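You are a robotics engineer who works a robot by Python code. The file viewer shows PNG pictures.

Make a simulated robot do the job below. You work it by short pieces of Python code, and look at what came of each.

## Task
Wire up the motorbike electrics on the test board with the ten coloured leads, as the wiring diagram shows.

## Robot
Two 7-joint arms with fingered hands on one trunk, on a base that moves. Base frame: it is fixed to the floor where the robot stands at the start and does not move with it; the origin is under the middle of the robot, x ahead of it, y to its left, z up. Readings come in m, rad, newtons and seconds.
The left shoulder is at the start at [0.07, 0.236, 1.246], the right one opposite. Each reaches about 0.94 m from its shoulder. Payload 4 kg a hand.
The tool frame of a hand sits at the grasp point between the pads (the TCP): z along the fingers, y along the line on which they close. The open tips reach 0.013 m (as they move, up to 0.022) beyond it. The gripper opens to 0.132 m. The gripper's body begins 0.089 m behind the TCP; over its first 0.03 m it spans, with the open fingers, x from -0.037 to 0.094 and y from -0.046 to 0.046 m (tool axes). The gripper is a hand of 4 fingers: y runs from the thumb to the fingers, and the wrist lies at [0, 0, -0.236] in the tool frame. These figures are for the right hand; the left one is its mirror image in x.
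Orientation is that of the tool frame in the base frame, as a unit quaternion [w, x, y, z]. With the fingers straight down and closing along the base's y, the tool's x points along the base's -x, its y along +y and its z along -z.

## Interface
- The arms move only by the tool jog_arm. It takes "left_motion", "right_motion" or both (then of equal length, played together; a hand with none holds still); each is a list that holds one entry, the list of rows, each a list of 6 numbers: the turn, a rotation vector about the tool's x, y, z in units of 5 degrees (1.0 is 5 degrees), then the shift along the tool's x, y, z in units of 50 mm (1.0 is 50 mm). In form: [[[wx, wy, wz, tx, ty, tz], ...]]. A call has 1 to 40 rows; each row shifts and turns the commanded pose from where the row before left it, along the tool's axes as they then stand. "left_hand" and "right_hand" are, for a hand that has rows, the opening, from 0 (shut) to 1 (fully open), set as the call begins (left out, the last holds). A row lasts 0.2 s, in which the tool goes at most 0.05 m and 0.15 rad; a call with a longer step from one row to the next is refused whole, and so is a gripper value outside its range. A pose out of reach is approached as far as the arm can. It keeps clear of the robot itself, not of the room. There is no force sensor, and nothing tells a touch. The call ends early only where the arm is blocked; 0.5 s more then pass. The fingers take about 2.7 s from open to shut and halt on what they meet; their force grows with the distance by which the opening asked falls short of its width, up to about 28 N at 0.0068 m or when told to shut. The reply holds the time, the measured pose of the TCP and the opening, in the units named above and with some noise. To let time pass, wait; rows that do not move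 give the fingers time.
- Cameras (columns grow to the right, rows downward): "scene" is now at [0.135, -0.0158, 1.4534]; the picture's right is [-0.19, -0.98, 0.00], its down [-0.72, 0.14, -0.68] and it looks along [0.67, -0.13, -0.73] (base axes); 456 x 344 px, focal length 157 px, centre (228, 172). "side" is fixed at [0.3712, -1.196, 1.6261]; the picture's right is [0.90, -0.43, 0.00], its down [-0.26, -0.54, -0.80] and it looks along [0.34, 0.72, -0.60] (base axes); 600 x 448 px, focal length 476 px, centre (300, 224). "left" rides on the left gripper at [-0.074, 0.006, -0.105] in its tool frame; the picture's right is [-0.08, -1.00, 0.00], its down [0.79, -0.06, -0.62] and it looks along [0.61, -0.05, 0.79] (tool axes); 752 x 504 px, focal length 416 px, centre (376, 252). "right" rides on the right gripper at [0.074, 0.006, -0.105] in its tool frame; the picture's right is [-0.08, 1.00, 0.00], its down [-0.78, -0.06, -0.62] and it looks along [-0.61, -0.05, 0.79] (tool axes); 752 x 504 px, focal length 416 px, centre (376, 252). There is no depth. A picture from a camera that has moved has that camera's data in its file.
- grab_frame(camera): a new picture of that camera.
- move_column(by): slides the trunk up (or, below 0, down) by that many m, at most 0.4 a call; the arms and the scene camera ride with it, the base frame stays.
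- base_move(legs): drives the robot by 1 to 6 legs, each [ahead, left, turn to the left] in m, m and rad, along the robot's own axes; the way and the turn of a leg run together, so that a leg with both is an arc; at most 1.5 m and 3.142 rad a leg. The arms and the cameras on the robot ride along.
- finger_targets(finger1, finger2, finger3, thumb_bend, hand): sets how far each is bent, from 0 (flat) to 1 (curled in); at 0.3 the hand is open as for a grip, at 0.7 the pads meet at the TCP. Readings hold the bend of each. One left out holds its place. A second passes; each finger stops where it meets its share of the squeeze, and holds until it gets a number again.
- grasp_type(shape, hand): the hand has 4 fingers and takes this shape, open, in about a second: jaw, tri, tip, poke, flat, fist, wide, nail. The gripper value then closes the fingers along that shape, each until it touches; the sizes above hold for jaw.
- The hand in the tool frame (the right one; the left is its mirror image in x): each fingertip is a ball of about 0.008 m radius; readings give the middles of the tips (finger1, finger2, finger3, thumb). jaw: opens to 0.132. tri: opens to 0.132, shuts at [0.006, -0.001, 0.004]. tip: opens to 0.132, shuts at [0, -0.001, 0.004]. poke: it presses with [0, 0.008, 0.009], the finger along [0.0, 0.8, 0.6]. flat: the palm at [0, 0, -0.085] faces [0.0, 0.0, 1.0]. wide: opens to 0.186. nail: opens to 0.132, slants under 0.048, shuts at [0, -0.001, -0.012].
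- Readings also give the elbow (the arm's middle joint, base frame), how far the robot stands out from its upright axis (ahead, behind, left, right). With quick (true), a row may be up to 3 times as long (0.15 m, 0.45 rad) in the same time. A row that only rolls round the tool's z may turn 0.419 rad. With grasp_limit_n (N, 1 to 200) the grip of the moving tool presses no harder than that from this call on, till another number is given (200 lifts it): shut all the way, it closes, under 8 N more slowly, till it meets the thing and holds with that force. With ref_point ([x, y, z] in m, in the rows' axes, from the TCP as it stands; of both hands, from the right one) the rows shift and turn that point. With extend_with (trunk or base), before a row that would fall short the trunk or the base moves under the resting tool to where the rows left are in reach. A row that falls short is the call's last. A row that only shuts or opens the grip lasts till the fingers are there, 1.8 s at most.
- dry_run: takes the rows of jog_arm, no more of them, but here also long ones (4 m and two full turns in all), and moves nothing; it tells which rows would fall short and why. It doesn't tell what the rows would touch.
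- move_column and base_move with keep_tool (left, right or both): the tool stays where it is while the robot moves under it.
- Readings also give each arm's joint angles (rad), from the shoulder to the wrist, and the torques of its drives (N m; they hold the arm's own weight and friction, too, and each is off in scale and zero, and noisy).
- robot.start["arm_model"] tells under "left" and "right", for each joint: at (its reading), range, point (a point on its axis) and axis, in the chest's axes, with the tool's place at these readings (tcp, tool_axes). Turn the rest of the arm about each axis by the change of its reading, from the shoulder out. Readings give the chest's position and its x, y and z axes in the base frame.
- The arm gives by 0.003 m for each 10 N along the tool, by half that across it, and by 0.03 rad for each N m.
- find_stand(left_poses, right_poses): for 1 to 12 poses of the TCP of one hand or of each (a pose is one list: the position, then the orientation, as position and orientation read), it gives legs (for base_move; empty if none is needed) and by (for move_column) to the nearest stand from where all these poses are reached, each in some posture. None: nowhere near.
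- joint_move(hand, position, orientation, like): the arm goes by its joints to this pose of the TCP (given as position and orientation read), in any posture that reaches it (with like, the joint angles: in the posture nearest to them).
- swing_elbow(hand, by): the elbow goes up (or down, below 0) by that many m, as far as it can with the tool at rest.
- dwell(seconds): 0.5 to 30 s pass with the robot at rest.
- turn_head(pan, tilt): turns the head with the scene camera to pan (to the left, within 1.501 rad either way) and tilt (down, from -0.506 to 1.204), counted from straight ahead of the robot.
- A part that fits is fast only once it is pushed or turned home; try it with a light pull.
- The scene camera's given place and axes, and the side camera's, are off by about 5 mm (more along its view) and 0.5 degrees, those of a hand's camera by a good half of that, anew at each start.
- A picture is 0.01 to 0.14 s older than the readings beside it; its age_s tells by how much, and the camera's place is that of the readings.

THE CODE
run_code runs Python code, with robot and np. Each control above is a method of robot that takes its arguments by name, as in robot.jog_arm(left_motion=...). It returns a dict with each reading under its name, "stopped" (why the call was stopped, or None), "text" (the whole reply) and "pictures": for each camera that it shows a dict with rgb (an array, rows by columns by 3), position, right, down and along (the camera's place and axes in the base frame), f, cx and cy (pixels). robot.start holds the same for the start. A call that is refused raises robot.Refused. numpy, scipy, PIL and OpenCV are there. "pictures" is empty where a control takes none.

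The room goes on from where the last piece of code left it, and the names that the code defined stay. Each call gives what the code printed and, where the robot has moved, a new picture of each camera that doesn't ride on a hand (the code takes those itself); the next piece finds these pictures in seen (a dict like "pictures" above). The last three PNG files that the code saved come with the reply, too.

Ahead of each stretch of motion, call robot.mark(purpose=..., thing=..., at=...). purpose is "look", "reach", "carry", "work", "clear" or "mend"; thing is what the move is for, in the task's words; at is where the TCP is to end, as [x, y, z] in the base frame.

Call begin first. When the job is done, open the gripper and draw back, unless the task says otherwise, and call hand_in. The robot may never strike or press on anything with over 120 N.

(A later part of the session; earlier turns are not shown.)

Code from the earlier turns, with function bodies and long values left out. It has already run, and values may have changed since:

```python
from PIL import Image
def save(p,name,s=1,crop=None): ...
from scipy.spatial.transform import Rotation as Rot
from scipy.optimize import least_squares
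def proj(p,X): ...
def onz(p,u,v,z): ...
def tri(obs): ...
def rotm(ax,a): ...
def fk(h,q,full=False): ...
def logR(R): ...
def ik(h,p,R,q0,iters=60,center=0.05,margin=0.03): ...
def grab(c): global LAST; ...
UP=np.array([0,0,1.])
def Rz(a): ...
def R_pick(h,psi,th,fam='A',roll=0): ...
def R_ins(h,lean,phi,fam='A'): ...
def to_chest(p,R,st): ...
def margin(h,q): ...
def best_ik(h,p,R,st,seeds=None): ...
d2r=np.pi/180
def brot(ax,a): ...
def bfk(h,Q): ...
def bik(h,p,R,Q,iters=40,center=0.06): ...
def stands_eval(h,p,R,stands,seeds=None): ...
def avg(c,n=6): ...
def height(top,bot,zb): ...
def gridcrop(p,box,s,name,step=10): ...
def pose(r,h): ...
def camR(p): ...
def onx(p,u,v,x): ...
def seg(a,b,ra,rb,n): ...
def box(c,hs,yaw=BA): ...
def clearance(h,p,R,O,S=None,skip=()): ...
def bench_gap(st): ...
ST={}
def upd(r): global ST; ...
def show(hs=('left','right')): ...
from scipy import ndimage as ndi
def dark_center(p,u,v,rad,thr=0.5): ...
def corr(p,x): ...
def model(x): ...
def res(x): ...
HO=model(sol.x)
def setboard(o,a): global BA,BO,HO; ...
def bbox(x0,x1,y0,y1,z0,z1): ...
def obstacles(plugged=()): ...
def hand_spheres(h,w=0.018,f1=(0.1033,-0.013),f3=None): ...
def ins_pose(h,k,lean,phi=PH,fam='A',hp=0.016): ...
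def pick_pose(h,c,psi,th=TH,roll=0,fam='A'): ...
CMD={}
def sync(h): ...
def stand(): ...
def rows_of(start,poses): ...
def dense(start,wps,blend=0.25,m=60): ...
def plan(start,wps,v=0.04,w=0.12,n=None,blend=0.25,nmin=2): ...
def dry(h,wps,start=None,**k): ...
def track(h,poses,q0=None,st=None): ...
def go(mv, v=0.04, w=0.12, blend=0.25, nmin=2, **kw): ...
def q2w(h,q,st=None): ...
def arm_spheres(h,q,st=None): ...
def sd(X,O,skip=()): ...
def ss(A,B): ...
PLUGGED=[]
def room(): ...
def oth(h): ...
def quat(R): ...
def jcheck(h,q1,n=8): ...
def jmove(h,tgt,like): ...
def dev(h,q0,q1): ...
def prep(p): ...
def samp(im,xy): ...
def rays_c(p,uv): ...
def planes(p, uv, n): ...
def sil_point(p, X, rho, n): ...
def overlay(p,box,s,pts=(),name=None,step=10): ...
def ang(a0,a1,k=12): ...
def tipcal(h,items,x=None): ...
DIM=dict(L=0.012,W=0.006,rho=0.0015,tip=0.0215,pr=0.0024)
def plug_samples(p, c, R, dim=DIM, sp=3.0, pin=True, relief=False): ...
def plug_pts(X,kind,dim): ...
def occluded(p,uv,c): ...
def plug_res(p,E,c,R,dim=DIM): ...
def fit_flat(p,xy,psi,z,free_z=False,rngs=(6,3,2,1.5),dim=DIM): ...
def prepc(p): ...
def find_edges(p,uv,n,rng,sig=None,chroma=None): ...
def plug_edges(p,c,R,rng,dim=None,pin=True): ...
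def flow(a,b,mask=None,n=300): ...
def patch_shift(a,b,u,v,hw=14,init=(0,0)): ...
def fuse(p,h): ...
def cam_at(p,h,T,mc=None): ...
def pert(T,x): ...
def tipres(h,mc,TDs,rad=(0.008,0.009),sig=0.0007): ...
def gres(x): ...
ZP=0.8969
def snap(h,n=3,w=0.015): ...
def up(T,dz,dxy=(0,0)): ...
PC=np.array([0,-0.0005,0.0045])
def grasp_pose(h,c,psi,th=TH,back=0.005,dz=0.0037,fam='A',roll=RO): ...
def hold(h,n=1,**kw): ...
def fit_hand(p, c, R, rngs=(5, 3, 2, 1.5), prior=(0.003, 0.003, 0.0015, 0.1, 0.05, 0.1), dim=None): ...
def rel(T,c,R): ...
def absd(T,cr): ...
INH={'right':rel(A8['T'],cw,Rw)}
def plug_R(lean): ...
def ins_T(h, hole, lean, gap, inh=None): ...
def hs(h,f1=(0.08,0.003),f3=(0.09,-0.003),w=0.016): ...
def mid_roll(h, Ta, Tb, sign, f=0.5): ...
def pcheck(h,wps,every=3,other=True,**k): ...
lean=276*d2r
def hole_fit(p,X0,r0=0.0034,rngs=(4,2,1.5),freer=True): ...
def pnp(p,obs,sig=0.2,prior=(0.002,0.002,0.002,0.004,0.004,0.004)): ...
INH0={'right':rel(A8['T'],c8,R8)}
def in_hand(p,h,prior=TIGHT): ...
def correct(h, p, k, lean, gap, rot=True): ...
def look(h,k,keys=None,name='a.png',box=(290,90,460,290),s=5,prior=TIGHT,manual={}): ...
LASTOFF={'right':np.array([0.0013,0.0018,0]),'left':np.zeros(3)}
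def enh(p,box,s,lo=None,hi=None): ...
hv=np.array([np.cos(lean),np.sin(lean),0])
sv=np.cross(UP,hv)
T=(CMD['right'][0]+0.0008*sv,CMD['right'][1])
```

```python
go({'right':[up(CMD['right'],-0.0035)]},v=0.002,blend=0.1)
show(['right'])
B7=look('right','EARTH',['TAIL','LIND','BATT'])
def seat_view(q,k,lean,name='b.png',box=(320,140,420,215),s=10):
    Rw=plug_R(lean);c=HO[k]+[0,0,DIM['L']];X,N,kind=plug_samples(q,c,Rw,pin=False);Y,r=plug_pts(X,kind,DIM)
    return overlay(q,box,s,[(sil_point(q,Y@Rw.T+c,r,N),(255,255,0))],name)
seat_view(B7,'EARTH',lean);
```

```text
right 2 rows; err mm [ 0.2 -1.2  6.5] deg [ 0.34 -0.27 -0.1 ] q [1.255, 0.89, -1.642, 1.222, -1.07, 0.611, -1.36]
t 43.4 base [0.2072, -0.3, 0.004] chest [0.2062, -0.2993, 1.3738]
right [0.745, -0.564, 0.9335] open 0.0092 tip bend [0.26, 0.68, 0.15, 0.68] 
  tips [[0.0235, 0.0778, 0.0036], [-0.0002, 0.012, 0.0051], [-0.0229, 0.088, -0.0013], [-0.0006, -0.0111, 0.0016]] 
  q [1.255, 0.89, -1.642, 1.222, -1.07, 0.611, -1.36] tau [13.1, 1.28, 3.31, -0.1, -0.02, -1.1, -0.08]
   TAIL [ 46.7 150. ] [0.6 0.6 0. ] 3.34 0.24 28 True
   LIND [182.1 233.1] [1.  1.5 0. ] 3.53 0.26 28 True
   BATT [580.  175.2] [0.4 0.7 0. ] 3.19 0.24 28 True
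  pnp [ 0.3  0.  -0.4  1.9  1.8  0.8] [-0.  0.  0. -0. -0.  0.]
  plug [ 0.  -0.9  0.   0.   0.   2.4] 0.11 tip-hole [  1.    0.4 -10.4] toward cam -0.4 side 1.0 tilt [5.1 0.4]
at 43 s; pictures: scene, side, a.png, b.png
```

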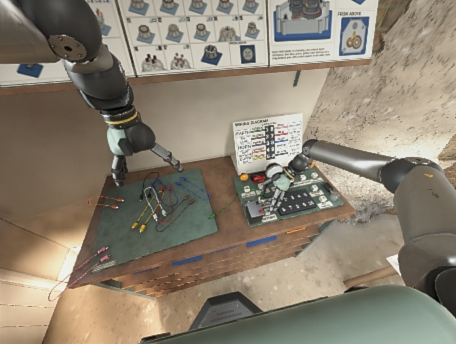

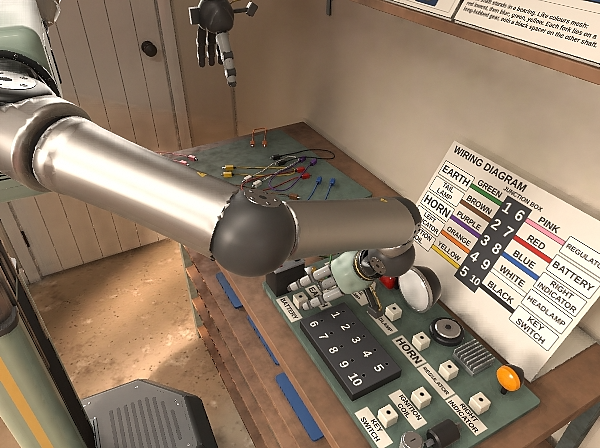

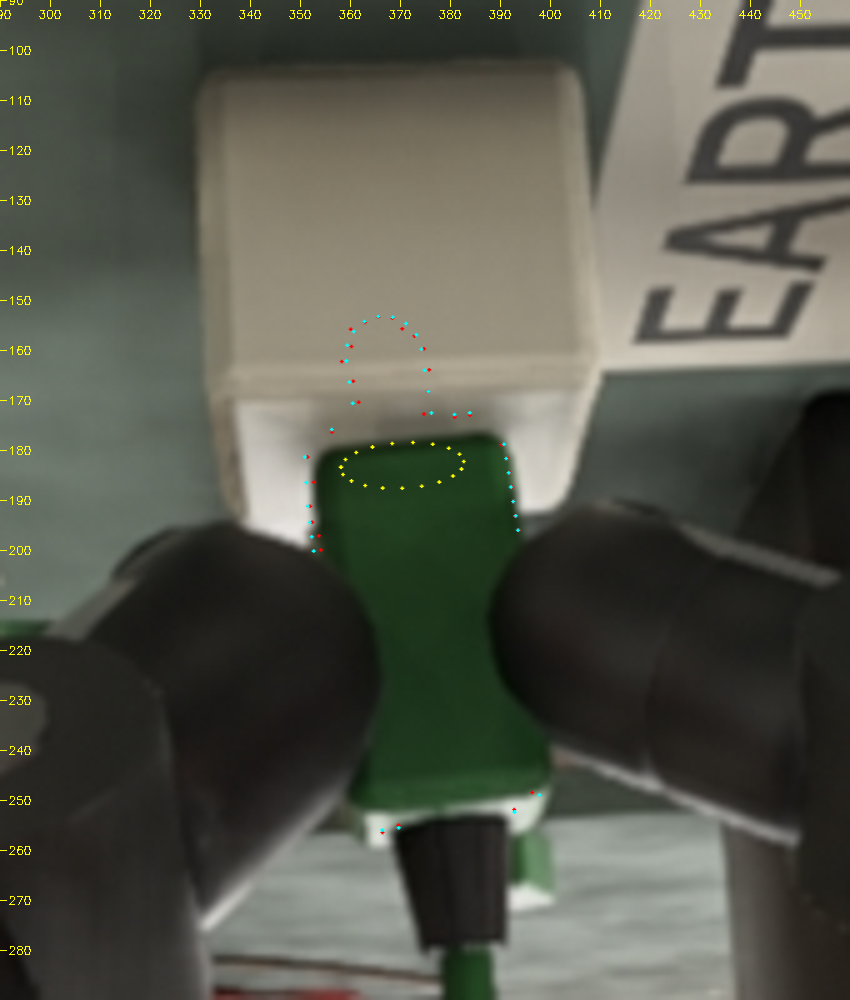

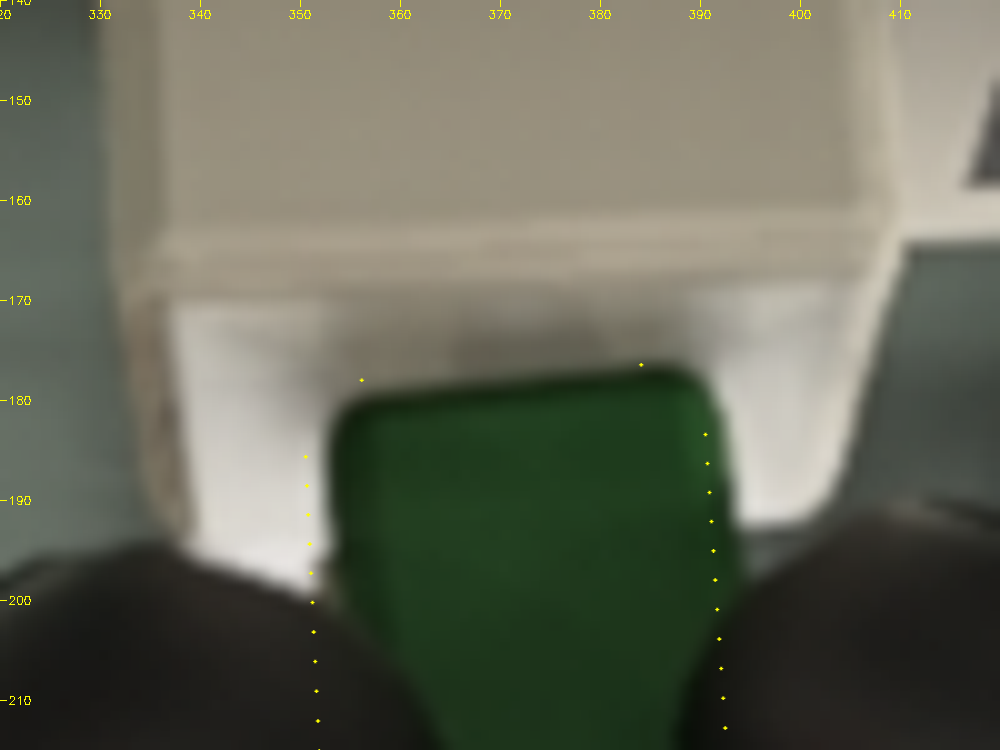

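```python
T=(CMD['right'][0]+0.001*hv,CMD['right'][1])
go({'right':[up(T,0.0085)]},v=0.004)
show(['right'])
B8=look('right','EARTH',['TAIL','LIND','BATT'])
seat_view(B8,'EARTH',lean);
```

```text
right 4 rows; err mm [ 0.3 -0.8 -1.6] deg [ 0.05  0.12 -0.03] q [1.258, 0.897, -1.639, 1.239, -1.077, 0.602, -1.351]
t 44.7 base [0.2072, -0.2999, 0.004] chest [0.2095, -0.2999, 1.3719]
right [0.7452, -0.5645, 0.9339] open 0.0089 tip bend [0.28, 0.68, 0.15, 0.68] 
  tips [[0.0233, 0.0769, 0.0049], [-0.0002, 0.012, 0.0051], [-0.0229, 0.088, -0.0013], [-0.0012, -0.0126, 0.0029]] 
  q [1.258, 0.897, -1.639, 1.239, -1.077, 0.602, -1.351] tau [19.23, 3.52, 9.06, 1.28, 0.19, 1.13, -0.01]
   TAIL [ 50.7 155.1] [1.6 2.9 0. ] 3.92 0.4 12 False
   LIND [179.1 233.3] [ 1.9 -0.   0. ] 0.51 0.38 27 True
   BATT [572.1 177. ] [1.  3.4 0. ] 4.15 0.43 20 True
  pnp [ 2.2 -0.7 -1.1 -0.4  1.7 -7. ] [ 0.  0.  0. -0.]
  plug [-0.3 -0.6 -0.1 -2.7  0.  -1.8] 0.39 tip-hole [-1.9 -1.3 -9.9] toward cam 1.1 side -2.0 tilt [0.9 0.1]
at 45 s; pictures: scene, side, a.png, b.png
```

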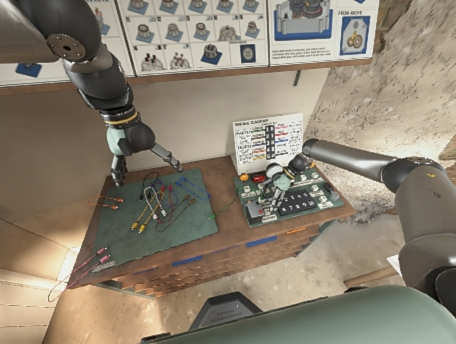

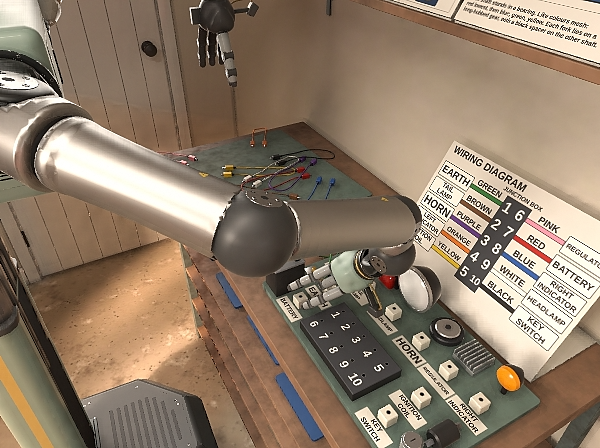

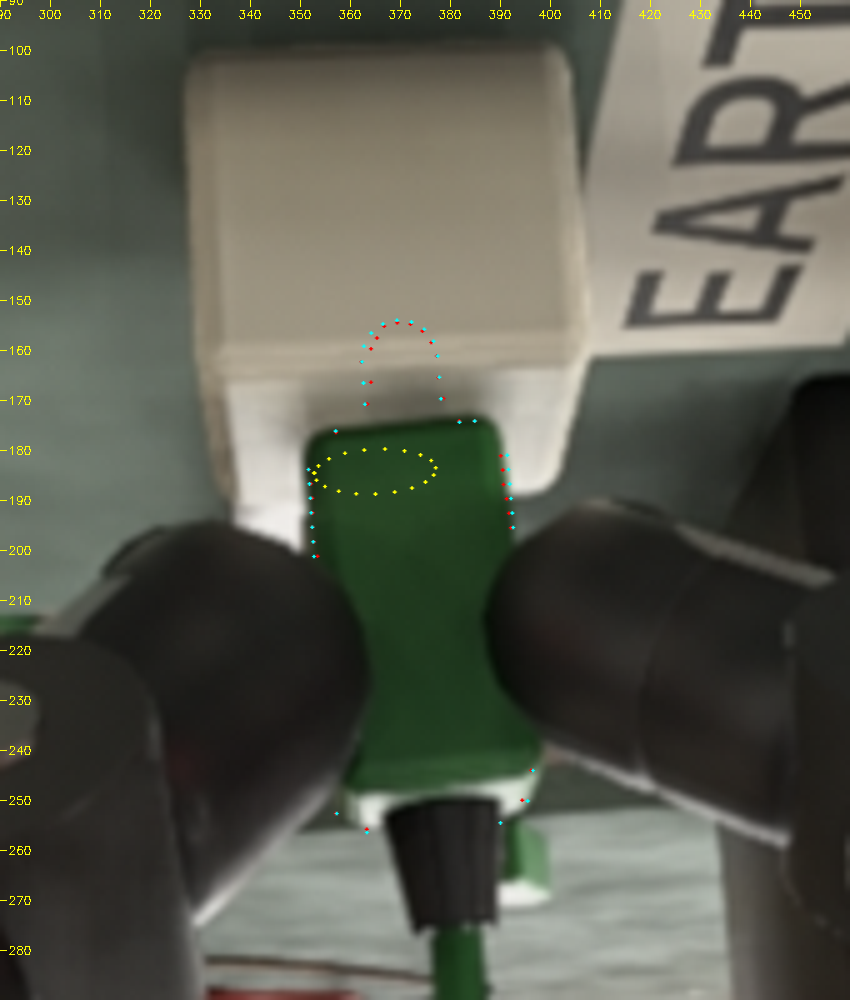

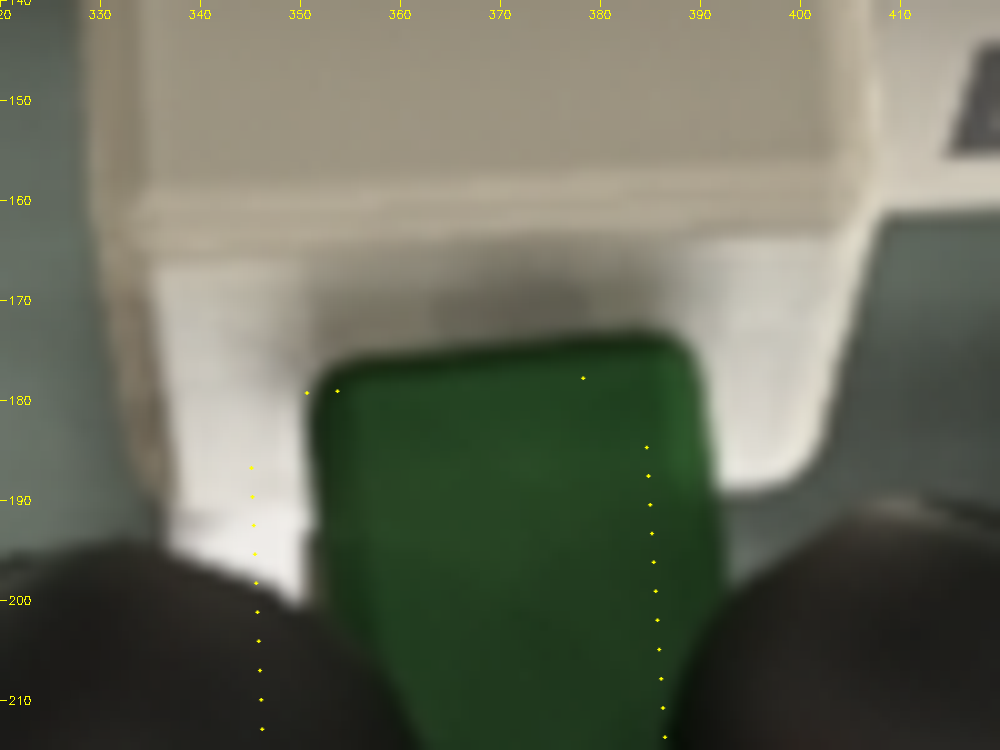

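```python
robot.mark(purpose='clear',thing='green lead, plug in EARTH',at=[float(x) for x in CMD['right'][0]+0.03*hv+[0,0,0.06]])
T=up(CMD['right'],-0.0015)
go({'right':[T]},nmin=3,right_hand=0.19)
go({'right':[(T[0]+0.012*hv+[0,0,0.014],T[1]),(T[0]+0.03*hv+[0,0,0.075],T[1])]},v=0.025)
PLUGGED.append('EARTH')
B9=snap('right');save(B9,'a.png',2)
sc=avg('scene',6);gridcrop(sc,(180,170,300,240),10,'b.png')
```

```text
right 3 rows; err mm [ 0.3 -0.5 -0.6] deg [ 0.13  0.05 -0.06] q [1.257, 0.895, -1.639, 1.234, -1.075, 0.604, -1.353]
right 5 rows; err mm [-0.3 -1.3 -1. ] deg [ 0.13  0.05 -0.06] q [1.396, 0.972, -1.63, 1.279, -1.229, 0.653, -1.377]
at 48 s; pictures: scene, side, a.png, b.png
```

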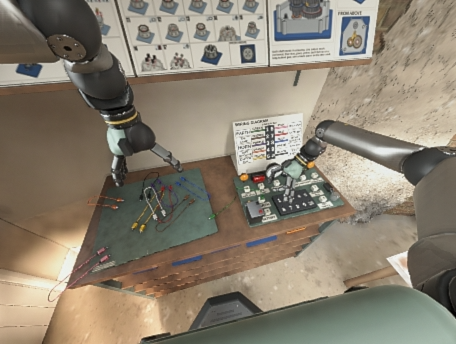

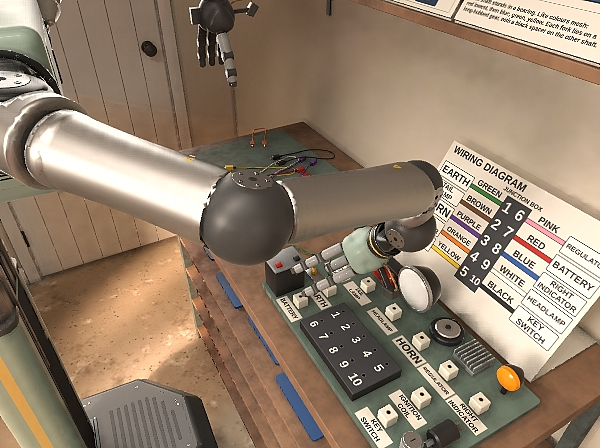

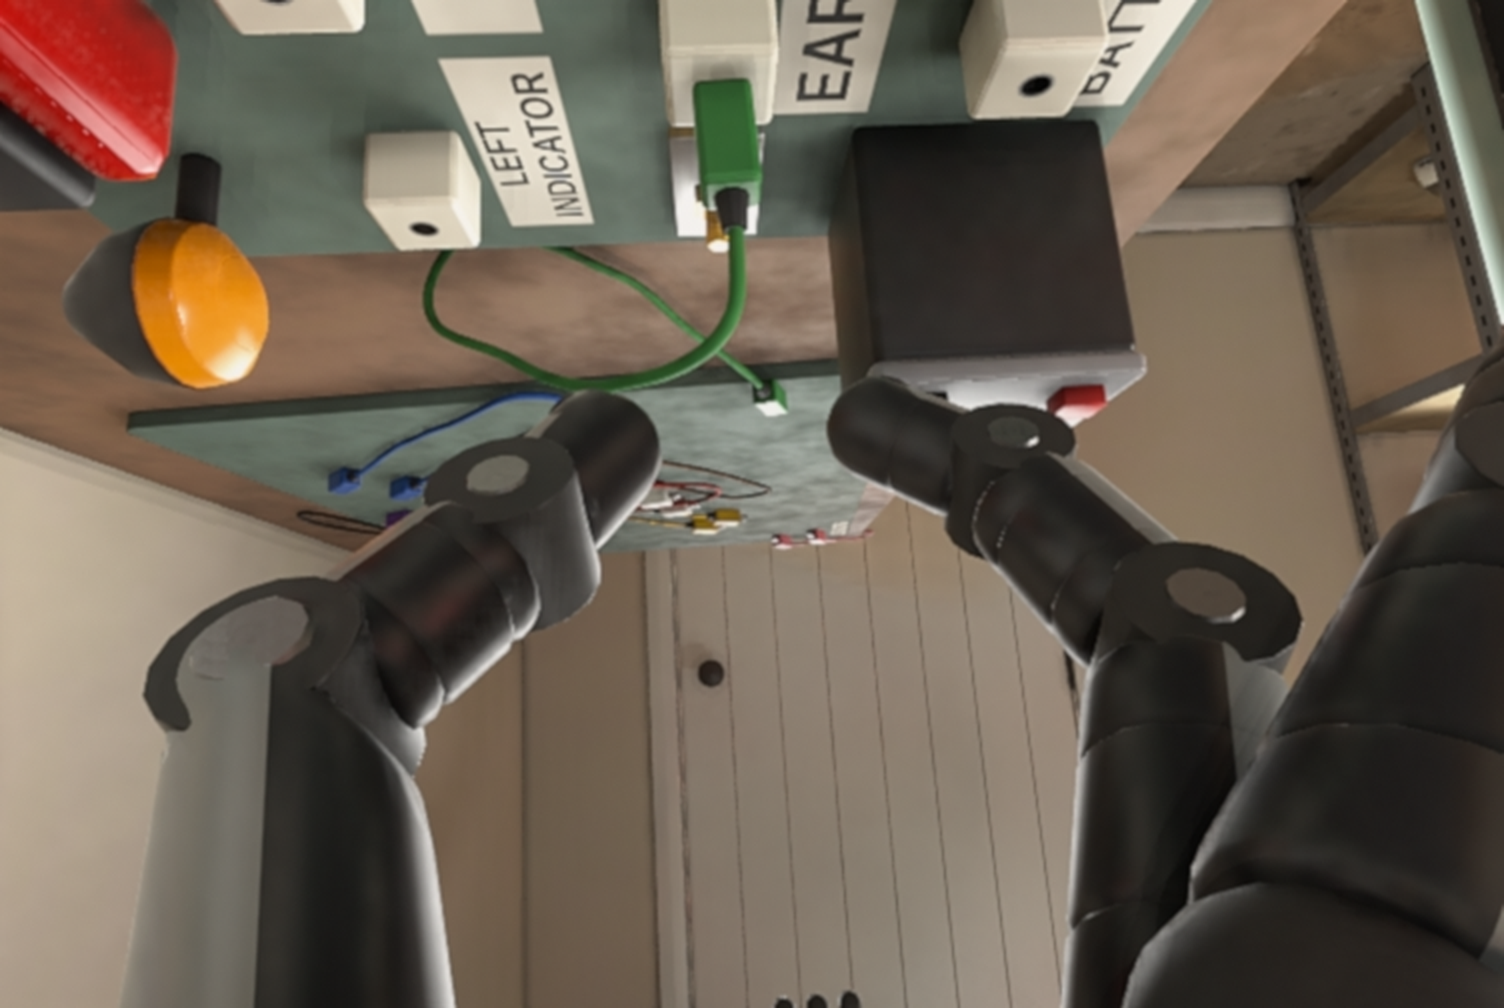

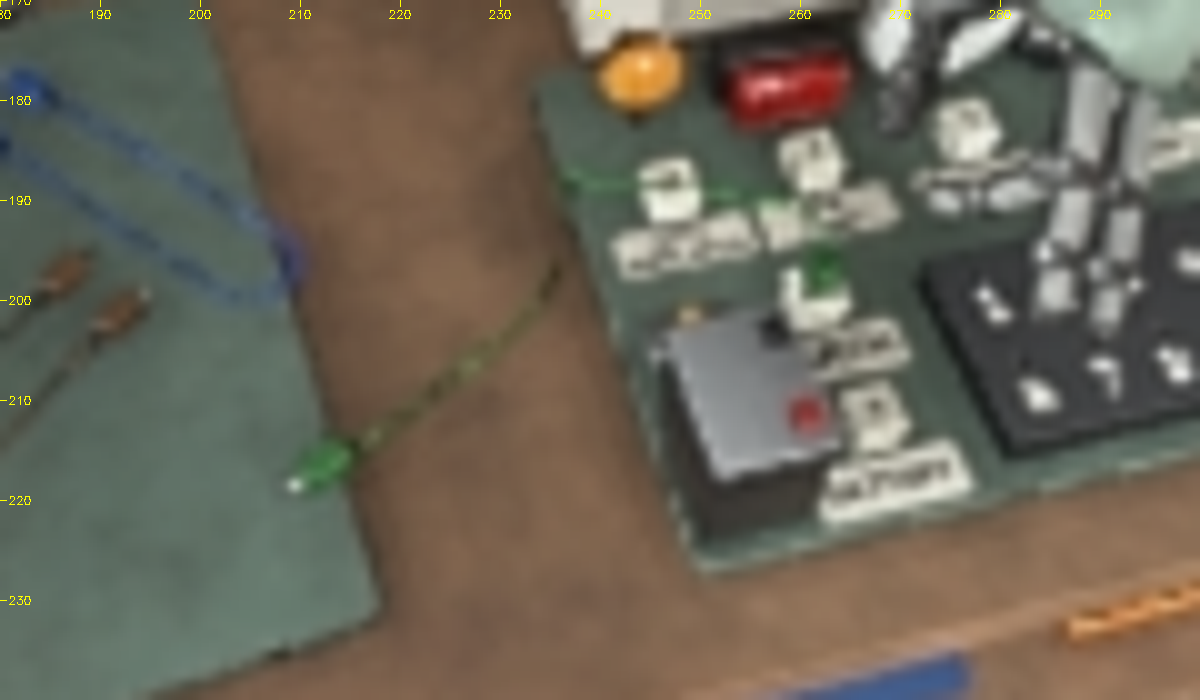

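```python
hb={k:hole_fit(B9,onz(B9,u,v,HO[k][2]),0.0032) for k,(u,v) in dict(LIND=(212,114.5),BATT=(518,42.7)).items()}
for k in hb:print(k,(hb[k]['X']-HO[k])*1000,hb[k]['r'],hb[k]['rms'])
B9c=pnp(B9,{k:v['uv'] for k,v in hb.items()})
cw,Rw,E=fit_hand(B9c,HO['EARTH']+[0,0,0.012],plug_R(lean),prior=(0.0003,0.002,0.002,0.1,0.05,0.1),dim=dict(DIM,tip=0.0));print(E['x']*[1e3,1e3,1e3,57,57,57],E['rms'])
overlay(B9,(320,10,410,130),8,[(E['e'],(255,0,0)),(E['uv'],(0,255,255))],'a.png')
X,_=tri([(B9c,770/2,397/2),(sc,212.3,216.2)]);print(X,_)
print(onz(sc,209.5,218.4,ZP),onz(sc,212.3,216.2,ZP),onz(sc,217,213.7,ZP),onz(B9c,770/2,397/2,ZP))
c,ps,E=fit_flat(B9c,onz(B9c,385,198.5,ZP)[:2],122*d2r,ZP,rngs=(3,2,1.5));print(c,ps/d2r,E['rms'])
overlay(B9,(350,170,420,220),10,[(E['e'],(255,0,0)),(E['uv'],(0,255,255))],'b.png')
for a in(100,110,120,130):
    g=grasp_pose('right',c,a*d2r);print(a,stands_eval('right',*g,[stand()]),clearance('right',*g,room(),skip=('mat',)))
```

```text
LIND [0.6779 0.4939 0.    ] 0.0031366390516789568 0.11009837031544153
BATT [0.6959 0.135  0.    ] 0.003092368317344625 0.09447973563113883
[ 0.1359 -0.8324 -1.6063  0.1711 -0.0411  2.1162] 0.39666646975189523
[ 0.699  -0.3074  0.8959] [array([ 2.6, -1.7]), array([-0.3, -0.6])]
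[ 0.6864 -0.2942  0.8969] [ 0.695  -0.3083  0.8969] [ 0.7036 -0.3318  0.8969] [ 0.7015 -0.3053  0.8969]
[ 0.7014 -0.303   0.8969] 110.10342690246289 0.06001753262920142
100 (array([0.504]), array([[ 0.8331,  0.6095, -1.2006,  1.4255, -0.9621,  0.2225,  1.9392]])) (np.float64(0.0035650882608973776), 'table', np.int64(40))
110 (array([0.4978]), array([[ 1.0211,  0.5386, -1.44  ,  1.2762, -0.9682,  0.4326,  1.847 ]])) (np.float64(0.0035650882608973776), 'table', np.int64(40))
120 (array([0.5108]), array([[ 1.1829,  0.421 , -1.6953,  1.1138, -0.9553,  0.6627,  1.7486]])) (np.float64(0.0035650882608973776), 'table', np.int64(40))
130 (array([0.5448]), array([[ 1.2984,  0.2611, -1.9588,  0.9372, -0.9213,  0.9148,  1.6513]])) (np.float64(0.0035650882608973776), 'table', np.int64(40))
at 48 s; pictures: a.png, b.png
```

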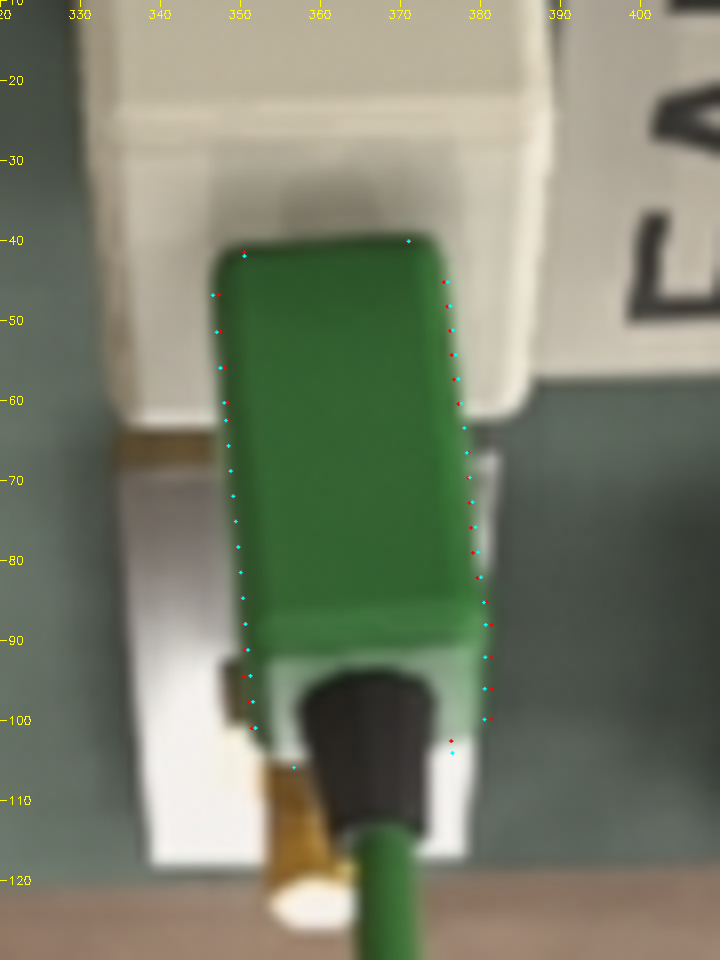

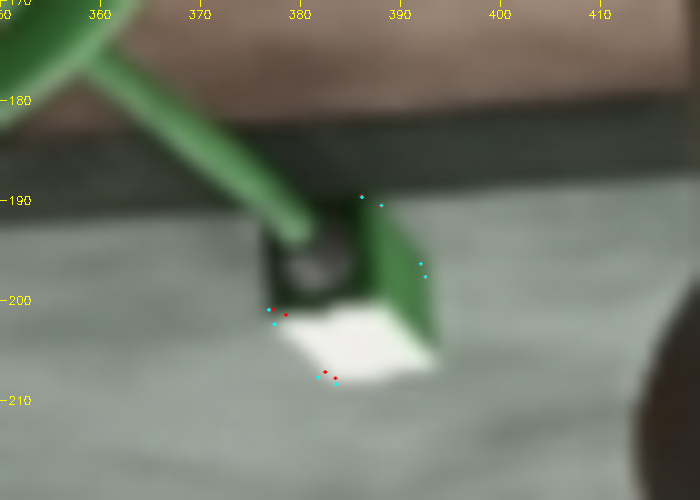

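```python
g=grasp_pose('right',[0.700,-0.306],113*d2r)
pre=up(g,0.05);Ta=CMD['right']
wps=[(np.array([0.735,-0.54,1.08]),mid_roll('right',Ta,pre,1,0.3)),(np.array([0.71,-0.38,1.07]),mid_roll('right',Ta,pre,1,0.75)),pre]
pcheck('right',wps,w=0.14);r=dry('right',wps,w=0.14)
def wp_ok(r): return 'every row is in reach' in r
if wp_ok(r):
    robot.mark(purpose='reach',thing='green lead, second plug',at=[float(x) for x in g[0]])
    go({'right':wps},w=0.14,right_hand=0.17)
    A1=snap('right');c,ps,E=fit_flat(A1,[0.700,-0.306],113*d2r,ZP,rngs=(10,6,3,2,1.5));print(c,ps/d2r,E['rms'])
    overlay(A1,(290,130,460,330),5,[(E['e'],(255,0,0)),(E['uv'],(0,255,255))],'a.png');save(A1,'b.png',1.5)
```

```text
right 23 rows; min room (np.float64(0.0469), 'battery') at row 21 end (np.float64(0.0436), 'mat') min other arm 0.196 ik err 0.0 margin 0.27 q end [ 1.24  0.59 -1.69  1.41 -0.82  0.56  2.02]
right 23 rows: every row is in reach
right 23 rows; err mm [-0.7  0.2  0.9] deg [-0.02  0.07 -0.05] q [1.045, 0.562, -1.316, 1.358, -1.126, 0.405, 1.845]
[ 0.6996 -0.3034  0.8969] 112.81595795495394 0.4409485147510664
at 53 s; pictures: scene, side, a.png, b.png
```

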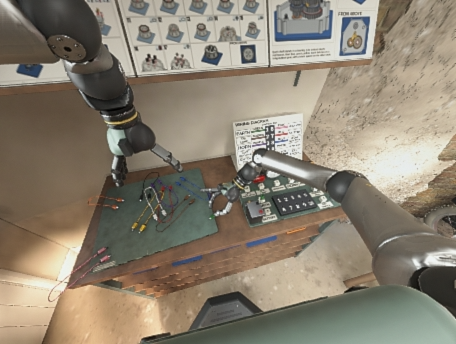

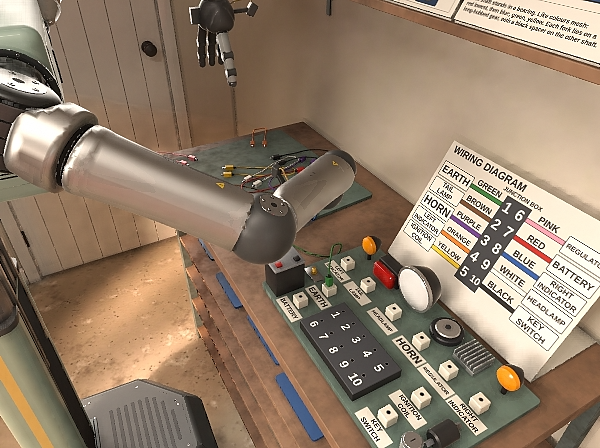

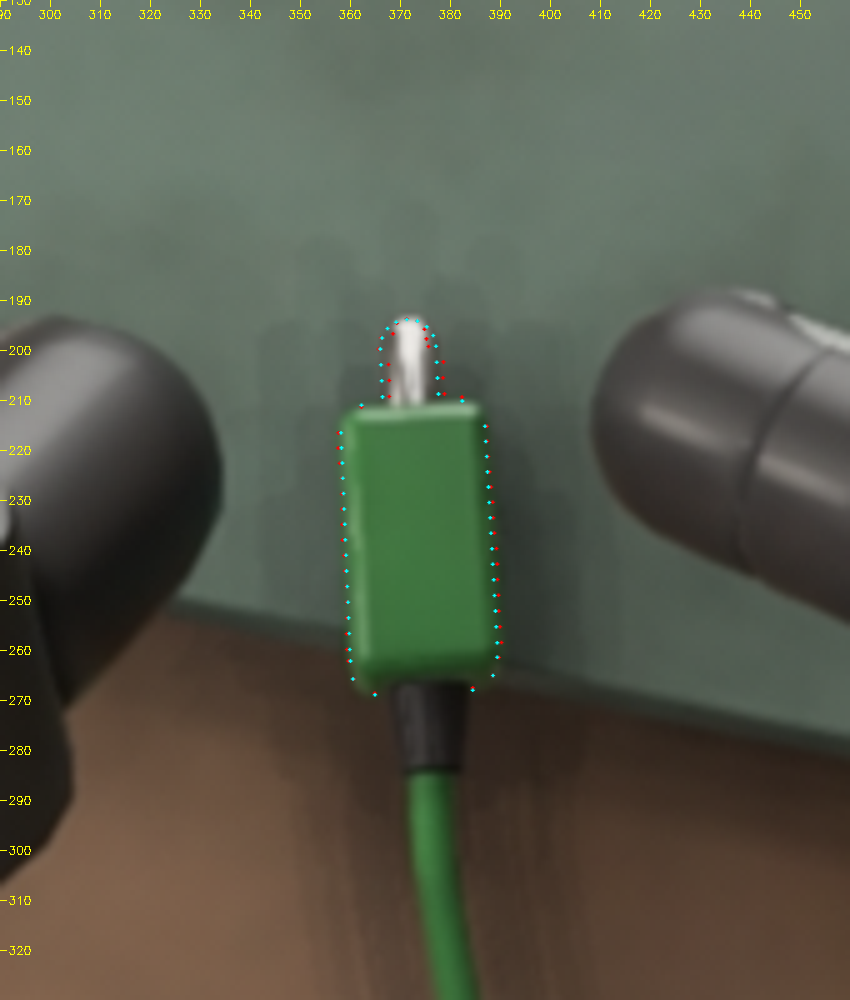

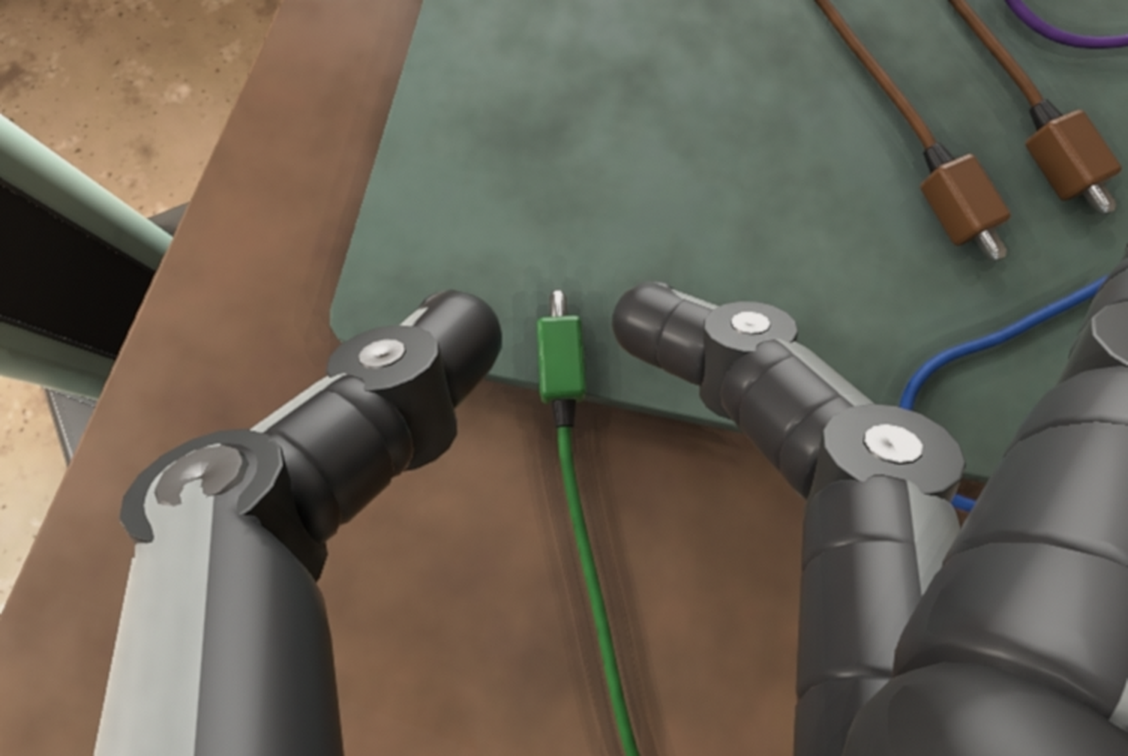

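```python
ZP=0.8980;DIM['tip']=0.0218
c,ps,E=fit_flat(A1,c[:2],ps,ZP);print(c,ps/d2r,E['rms'])
g=grasp_pose('right',c,ps,th=48*d2r,roll=3.5*d2r,dz=0.0032)
go({'right':[up(g,0.015),g]},v=0.015)
A7=snap('right');print(A7['T'][0],g[0],ST['right_joint torques'])
c3,ps3,E=fit_flat(A7,c[:2],ps,ZP);print(c3,ps3/d2r,E['rms']);print(fit_flat(A7,c[:2],ps,ZP,True)[0])
hold('right',1,right_hand=0.03);show(['right'])
A8=snap('right')
a=gridcrop(A7,(290,130,460,330),4,None);b=gridcrop(A8,(290,130,460,330),4,None);save(np.hstack([a,b]),'a.png')
```

```text
[ 0.6998 -0.3039  0.898 ] 112.84445894883217 0.4333242538019486
right 5 rows; err mm [ 0.5  0.  -0.2] deg [ 0.13  0.04 -0.08] q [1.005, 0.51, -1.361, 1.258, -1.086, 0.374, 1.78]
[ 0.7037 -0.3113  0.9043] [ 0.7033 -0.3114  0.9042] [19.35, 0.87, 6.9, 2.22, 0.35, 0.34, -0.16]
[ 0.7016 -0.3045  0.898 ] 113.58862464504989 0.22923913721043798
[ 0.7016 -0.3045  0.8981]
t 56.6 base [0.2072, -0.3, 0.004] chest [0.2068, -0.3001, 1.3737]
right [0.7043, -0.3107, 0.9056] open 0.0082 tip bend [0.08, 0.68, 0.05, 0.67] 
  tips [[0.0231, 0.0962, -0.006], [-0.0001, 0.0116, 0.0044], [-0.0233, 0.0976, -0.0074], [0.0001, -0.0137, 0.003]] 
  q [1.005, 0.51, -1.361, 1.258, -1.082, 0.37, 1.778] tau [18.17, 1.45, 7.21, 3.13, 0.03, 0.5, 0.1]
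at 57 s; pictures: scene, side, a.png
```

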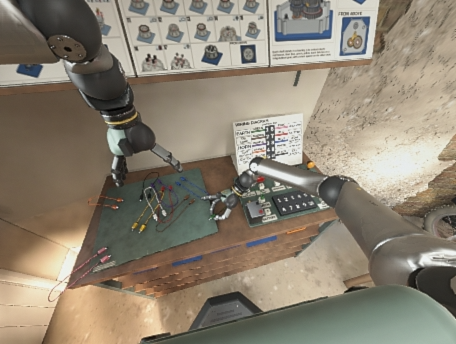

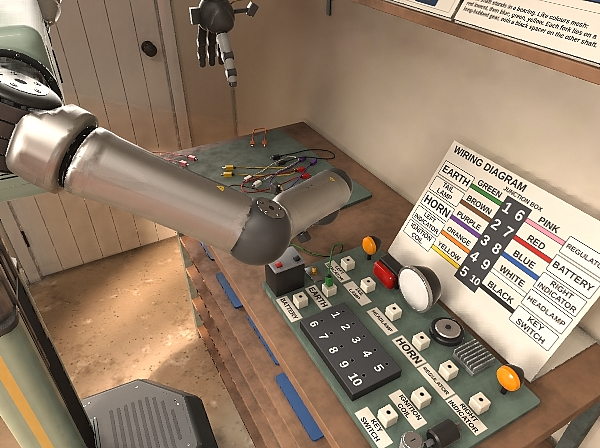

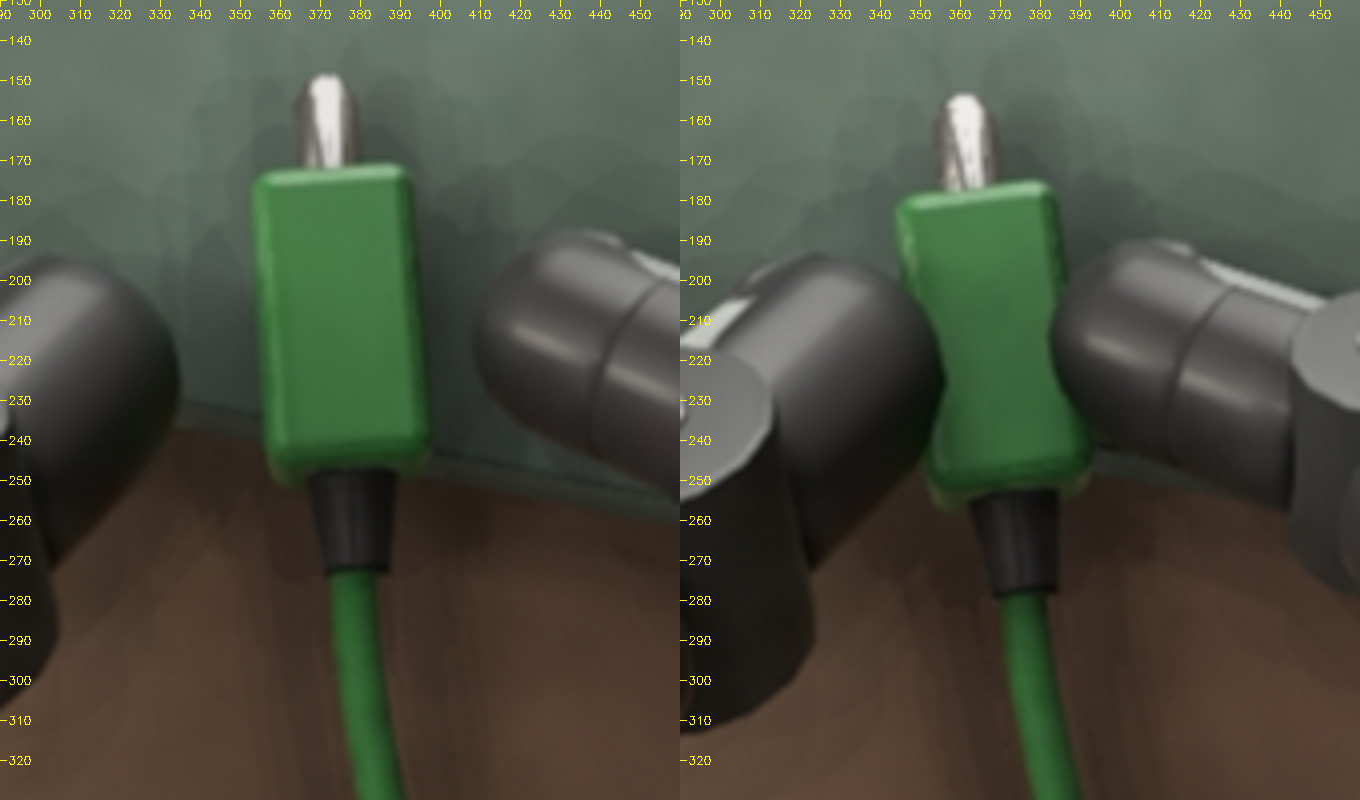

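```python
ZP=0.8975
def set_inhand(h,p,c,ps):
    c1,ps1,E=fit_flat(p,c[:2],ps,ZP,rngs=(3,2,1.5));c2,ps2,E2=fit_flat(p,c1[:2],ps1,ZP,True,rngs=(2,1.5))
    wz=0.3 if abs(c2[2]-ZP)<0.003 else 0
    c=(1-wz)*c1+wz*c2;print('  open fit',c1,round(ps1/d2r,1),round(E['rms'],2),'size z',round(c2[2],4))
    INH0[h]=rel(p['T'],c,Rz(ps1));INH[h]=INH0[h];return E
XH={}
def in_hand(p,h,prior=None,pin=True,rngs=(4,2.5,1.5)):
    c0,R0_=INH0[h];pc=PC
    def mk(x):
        Rd=R0_@Rot.from_rotvec([x[3],x[4],x[5]]).as_matrix()@R0_.T
        return absd(p['T'],(pc+Rd@(c0-pc)+x[:3],Rd@R0_))
    pr=np.array(prior or (0.0002,0.003,0.003,0.04,0.006,0.1));x=XH.get(h,np.array([0,0,-0.0015,0,0,0.]))
    for rng in rngs:
        E=plug_edges(p,*mk(x),rng,pin=pin)
        x=least_squares(lambda y:np.r_[plug_res(p,E,*mk(y),DIM)/0.4,y/pr],x,loss='cauchy',f_scale=max(1,rng),x_scale=[1e-3]*3+[0.05]*3).x
    E=plug_edges(p,*mk(x),1.5,pin=pin);E['rms']=np.sqrt(np.mean(plug_res(p,E,*mk(x),DIM)**2));E['x']=x;XH[h]=x
    cw,Rw=mk(x);INH[h]=rel(p['T'],cw,Rw);return cw,Rw,E
set_inhand('right',A7,c3,ps3);XH.pop('right',None)
cw,Rw,E=in_hand(A8,'right',rngs=(8,5,3,2,1.5));print(E['x']*[1e3,1e3,1e3,57,57,57],E['rms'],INH['right'])
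overlay(A8,(320,130,420,290),5,[(E['e'],(255,0,0)),(E['uv'],(0,255,255))],'a.png')
O=room()
def hs(h,f1=(0.08,0.003),f3=(0.089,-0.002),w=0.016): return hand_spheres(h,w,f1,f3)
for a in range(180,290,15):
    T=ins_T('right',HO['J1'],a*d2r,-0.01);print(a,clearance('right',*T,O,hs('right')),stands_eval('right',*T,[stand()])[0])
```

```text
open fit [ 0.7015 -0.3043  0.8975] 113.6 0.25 size z 0.8981
[-0.6185 -1.8846 -2.0683 -1.2566  0.0116  3.9677] 0.21782784060851368 (array([-0.0007, -0.0018,  0.0078]), array([[ 0.667 , -0.0267,  0.7446],
       [-0.0842, -0.9957,  0.0397],
       [ 0.7403, -0.0891, -0.6664]]))
180 (np.float64(0.0007821489026005497), 'rEARTH', np.int64(40)) [0.4918]
195 (np.float64(-0.0014423850163156953), 'sBATT', np.int64(28)) [0.5675]
210 (np.float64(-0.0009716467433991335), 'sBATT', np.int64(28)) [0.6712]
225 (np.float64(0.003926588129233284), 'jbox', np.int64(14)) [0.6528]
240 (np.float64(-0.0015132964439520356), 'jbox', np.int64(28)) [0.5492]
255 (np.float64(-0.002055017852713375), 'jbox', np.int64(28)) [0.4993]
270 (np.float64(-0.002055017852713375), 'jbox', np.int64(28)) [0.5561]
285 (np.float64(-0.002055017852713375), 'jbox', np.int64(28)) [0.3062]
at 57 s; pictures: a.png
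```

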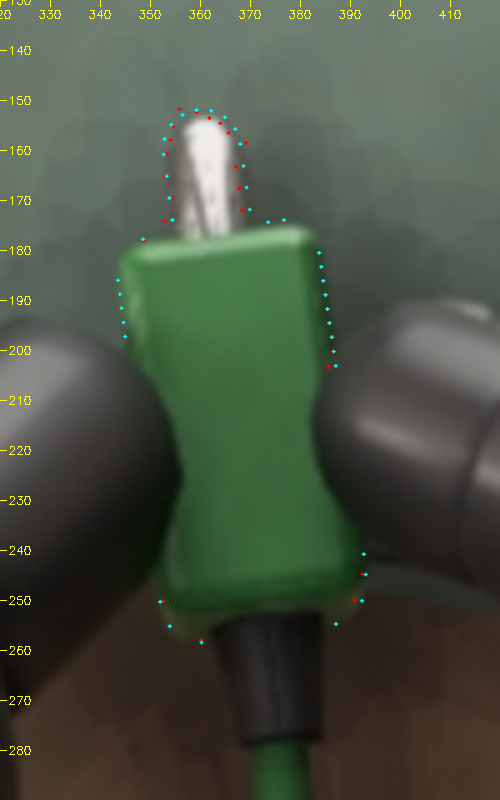

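```python
def find_hole(p,k,off,srch=0.004):
    # coarse search for the ring, then an edge fit
    im=prep(p).mean(2);a=np.linspace(0,2*np.pi,16,endpoint=False);C=np.c_[np.cos(a),np.sin(a),0*a]
    gx=np.arange(-srch,srch+1e-9,0.0004);G=np.stack(np.meshgrid(gx,gx,indexing='ij'),-1).reshape(-1,2);G=np.c_[G,0*G[:,0]]+HO[k]+off
    def val(r):
        uv=proj(p,G[:,None]+r*C[None]);return ndi.map_coordinates(im,[uv[...,1]-0.5,uv[...,0]-0.5],order=1,mode='nearest')
    v1,v2,v3=val(0.0022),val(0.0035),val(0.0050)
    s1=v3-v1;s2=v2-v1;s3=v2-v3
    sc=np.maximum(np.abs(s1.mean(1))-s1.std(1),(s2.mean(1)-s2.std(1)+s3.mean(1)-s3.std(1))*0.7)
    i=sc.argmax();shiny=np.median(v1[i])>np.median(v3[i])
    r0=0.004 if shiny else (0.0031 if k[0]!='J' or np.median(s2[i])>np.median(s3[i])*0.6 else 0.004)
    H=hole_fit(p,G[i],r0,rngs=(1.5,1.2));H['score']=sc[i];return H
def look(h,k,keys=None,name='a.png',box=(290,70,460,290),s=4,prior=None,manual={},pin=True,p=None,srch=0.004,skip=()):
    p=p or snap(h);obs={};HH={}
    for kk in(keys or HO):
        if kk in PLUGGED or kk in skip or (kk==k and not pin):continue
        uv=proj(p,HO[kk]+LASTOFF[h]);d=(HO[kk]-p['position'])@p['along']
        if d<0.03 or d>0.3 or not(14<uv[0]<738 and 8<uv[1]<496):continue
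        H=find_hole(p,kk,LASTOFF[h],srch);HH[kk]=H
        ok=H['rms']<0.4 and H['n']>=18 and H['score']>4 and 0.0027<H['r']<0.0044
        print('  ',kk,np.round(H['uv'],1),np.round((H['X']-HO[kk])*1000,1),'r %.2f rms %.2f n %d sc %.0f'%(H['r']*1000,H['rms'],H['n'],H['score']),'' if ok else 'rejected')
        if ok:obs[kk]=H['uv']
    obs.update(manual)
    while len(obs)>2:
        q=pnp(p,obs);e=np.linalg.norm(q['res'].reshape(-1,2),axis=1)
        if e.max()<0.8:break
        kk=list(obs)[e.argmax()];print('   drop',kk,e.max());obs.pop(kk)
    q=pnp(p,obs) if obs else dict(p)
    if obs:print('  pnp',np.round(q['pnp']*1000,1),'max res',np.abs(q['res']).max().round(2),'hand moved by',np.round((q['T'][0]-p['T'][0])*1000,1))
    q['obs']=obs;pts=[]
    if pin:
        cw,Rw,E=in_hand(q,h,prior);tip=cw+Rw[:,0]*DIM['tip'];hv=Rw[:,2]*[1,1,0];hv/=np.linalg.norm(hv);dv=(tip-HO[k])*1000
        print('  plug',np.round(E['x']*[1e3,1e3,1e3,57,57,57],1),round(E['rms'],2),'tip-hole',np.round(dv,1),'toward cam %.1f side %.1f'%(dv@hv,dv@np.cross(UP,hv)),'tilt',np.round(Rw[:2,0]/d2r,1))
        pts=[(E['e'],(255,0,0)),(E['uv'],(0,255,255))]
    a=np.linspace(0,2*np.pi,20);ring=proj(q,HO[k]+0.004*np.c_[np.cos(a),np.sin(a),0*a])
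    A=overlay(p,box,s,pts+[(ring,(255,255,0))],None)
    F=overlay(p,(0,0,752,504),1,[(np.array(list(obs.values())),(255,0,0))] if obs else [],None,100)
    Hh=max(A.shape[0],504);pad=lambda a:np.pad(a,((0,Hh-a.shape[0]),(0,0),(0,0)))
    if name:Image.fromarray(np.hstack([pad(A),pad(F)])).save(name)
    q['orig']=p;return q
LASTOFF['right']=np.array([0.0007,0.0005,0])
lean=226*d2r;K='J1'
T=ins_T('right',HO[K],lean,0.012);Ta=CMD['right']
wps=[up(Ta,0.04,(0.005,-0.015)),(np.array([0.72,-0.42,1.04]),mid_roll('right',Ta,T,-1,0.3)),(np.array([0.715,-0.57,1.06]),mid_roll('right',Ta,T,-1,0.75)),(T[0]+[0,0,0.055],mid_roll('right',Ta,T,-1,0.98)),T]
pcheck('right',wps,w=0.14);r=dry('right',wps,w=0.14)
if wp_ok(r):
    robot.mark(purpose='carry',thing='green lead, second plug to junction box hole 1',at=[float(x) for x in T[0]])
    go({'right':wps},w=0.14);show(['right'])
    B1=look('right',K)
```

```text
right 20 rows; min room (np.float64(0.0092), 'mat') at row 0 end (np.float64(0.0258), 'jbox') min other arm 0.235 ik err 0.0 margin 0.4 q end [ 1.21  1.38 -1.76  1.76 -0.44  0.25 -0.43]
right 20 rows: every row is in reach
right 20 rows; err mm [ 0.9  0.4 -0.2] deg [ 0.17  0.21 -0.12] q [0.969, 1.384, -1.454, 1.772, -0.513, 0.23, -0.459]
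t 61.7 base [0.2072, -0.3, 0.004] chest [0.2071, -0.3016, 1.373]
right [0.7296, -0.6391, 0.9551] open 0.0076 tip bend [0.27, 0.68, 0.15, 0.67] 
  tips [[0.0225, 0.0772, 0.0044], [-0.0001, 0.0116, 0.0044], [-0.0233, 0.0879, -0.0018], [-0.0001, -0.0148, 0.0039]] 
  q [0.969, 1.384, -1.454, 1.772, -0.513, 0.23, -0.459] tau [11.92, 9.24, 8.66, 1.44, 0.9, 0.26, 0.04]
   LIND [412.1 222.9] [1.1 2.1 0. ] r 4.00 rms 0.00 n 0 sc 2 rejected
   TAIL [313.5 211.5] [-2.5 -3.5  0. ] r 3.10 rms 0.00 n 0 sc 0 rejected
   HEAD [137.  196.3] [-0.4 -0.5  0. ] r 3.32 rms 0.14 n 28 sc 85 
   BATT [616.5  96.8] [ 0.1 -1.6  0. ] r 3.12 rms 0.17 n 28 sc 123 
   J1 [354.1 116.1] [-0.4 -0.8  0. ] r 2.89 rms 0.20 n 28 sc 61 
   J2 [250.8  84.6] [-0.4 -0.6  0. ] r 3.05 rms 0.13 n 28 sc 69 
   J3 [90.2 35.7] [-0.4 -0.4  0. ] r 3.16 rms 0.14 n 28 sc 83 
   J6 [483.1  21. ] [-0.1 -0.8  0. ] r 3.06 rms 0.23 n 28 sc 90 
  pnp [ 0.1  0.5 -0.   0.8  1.7  1.4] max res 0.06 hand moved by [-0.1  0.2  0.4]
  plug [-2.8 -2.   1.5  0.5 -0.3  3.1] 0.27 tip-hole [ 3.   3.7 11.3] toward cam -4.7 side -0.6 tilt [-1.2  0.6]
at 62 s; pictures: scene, side, a.png
```

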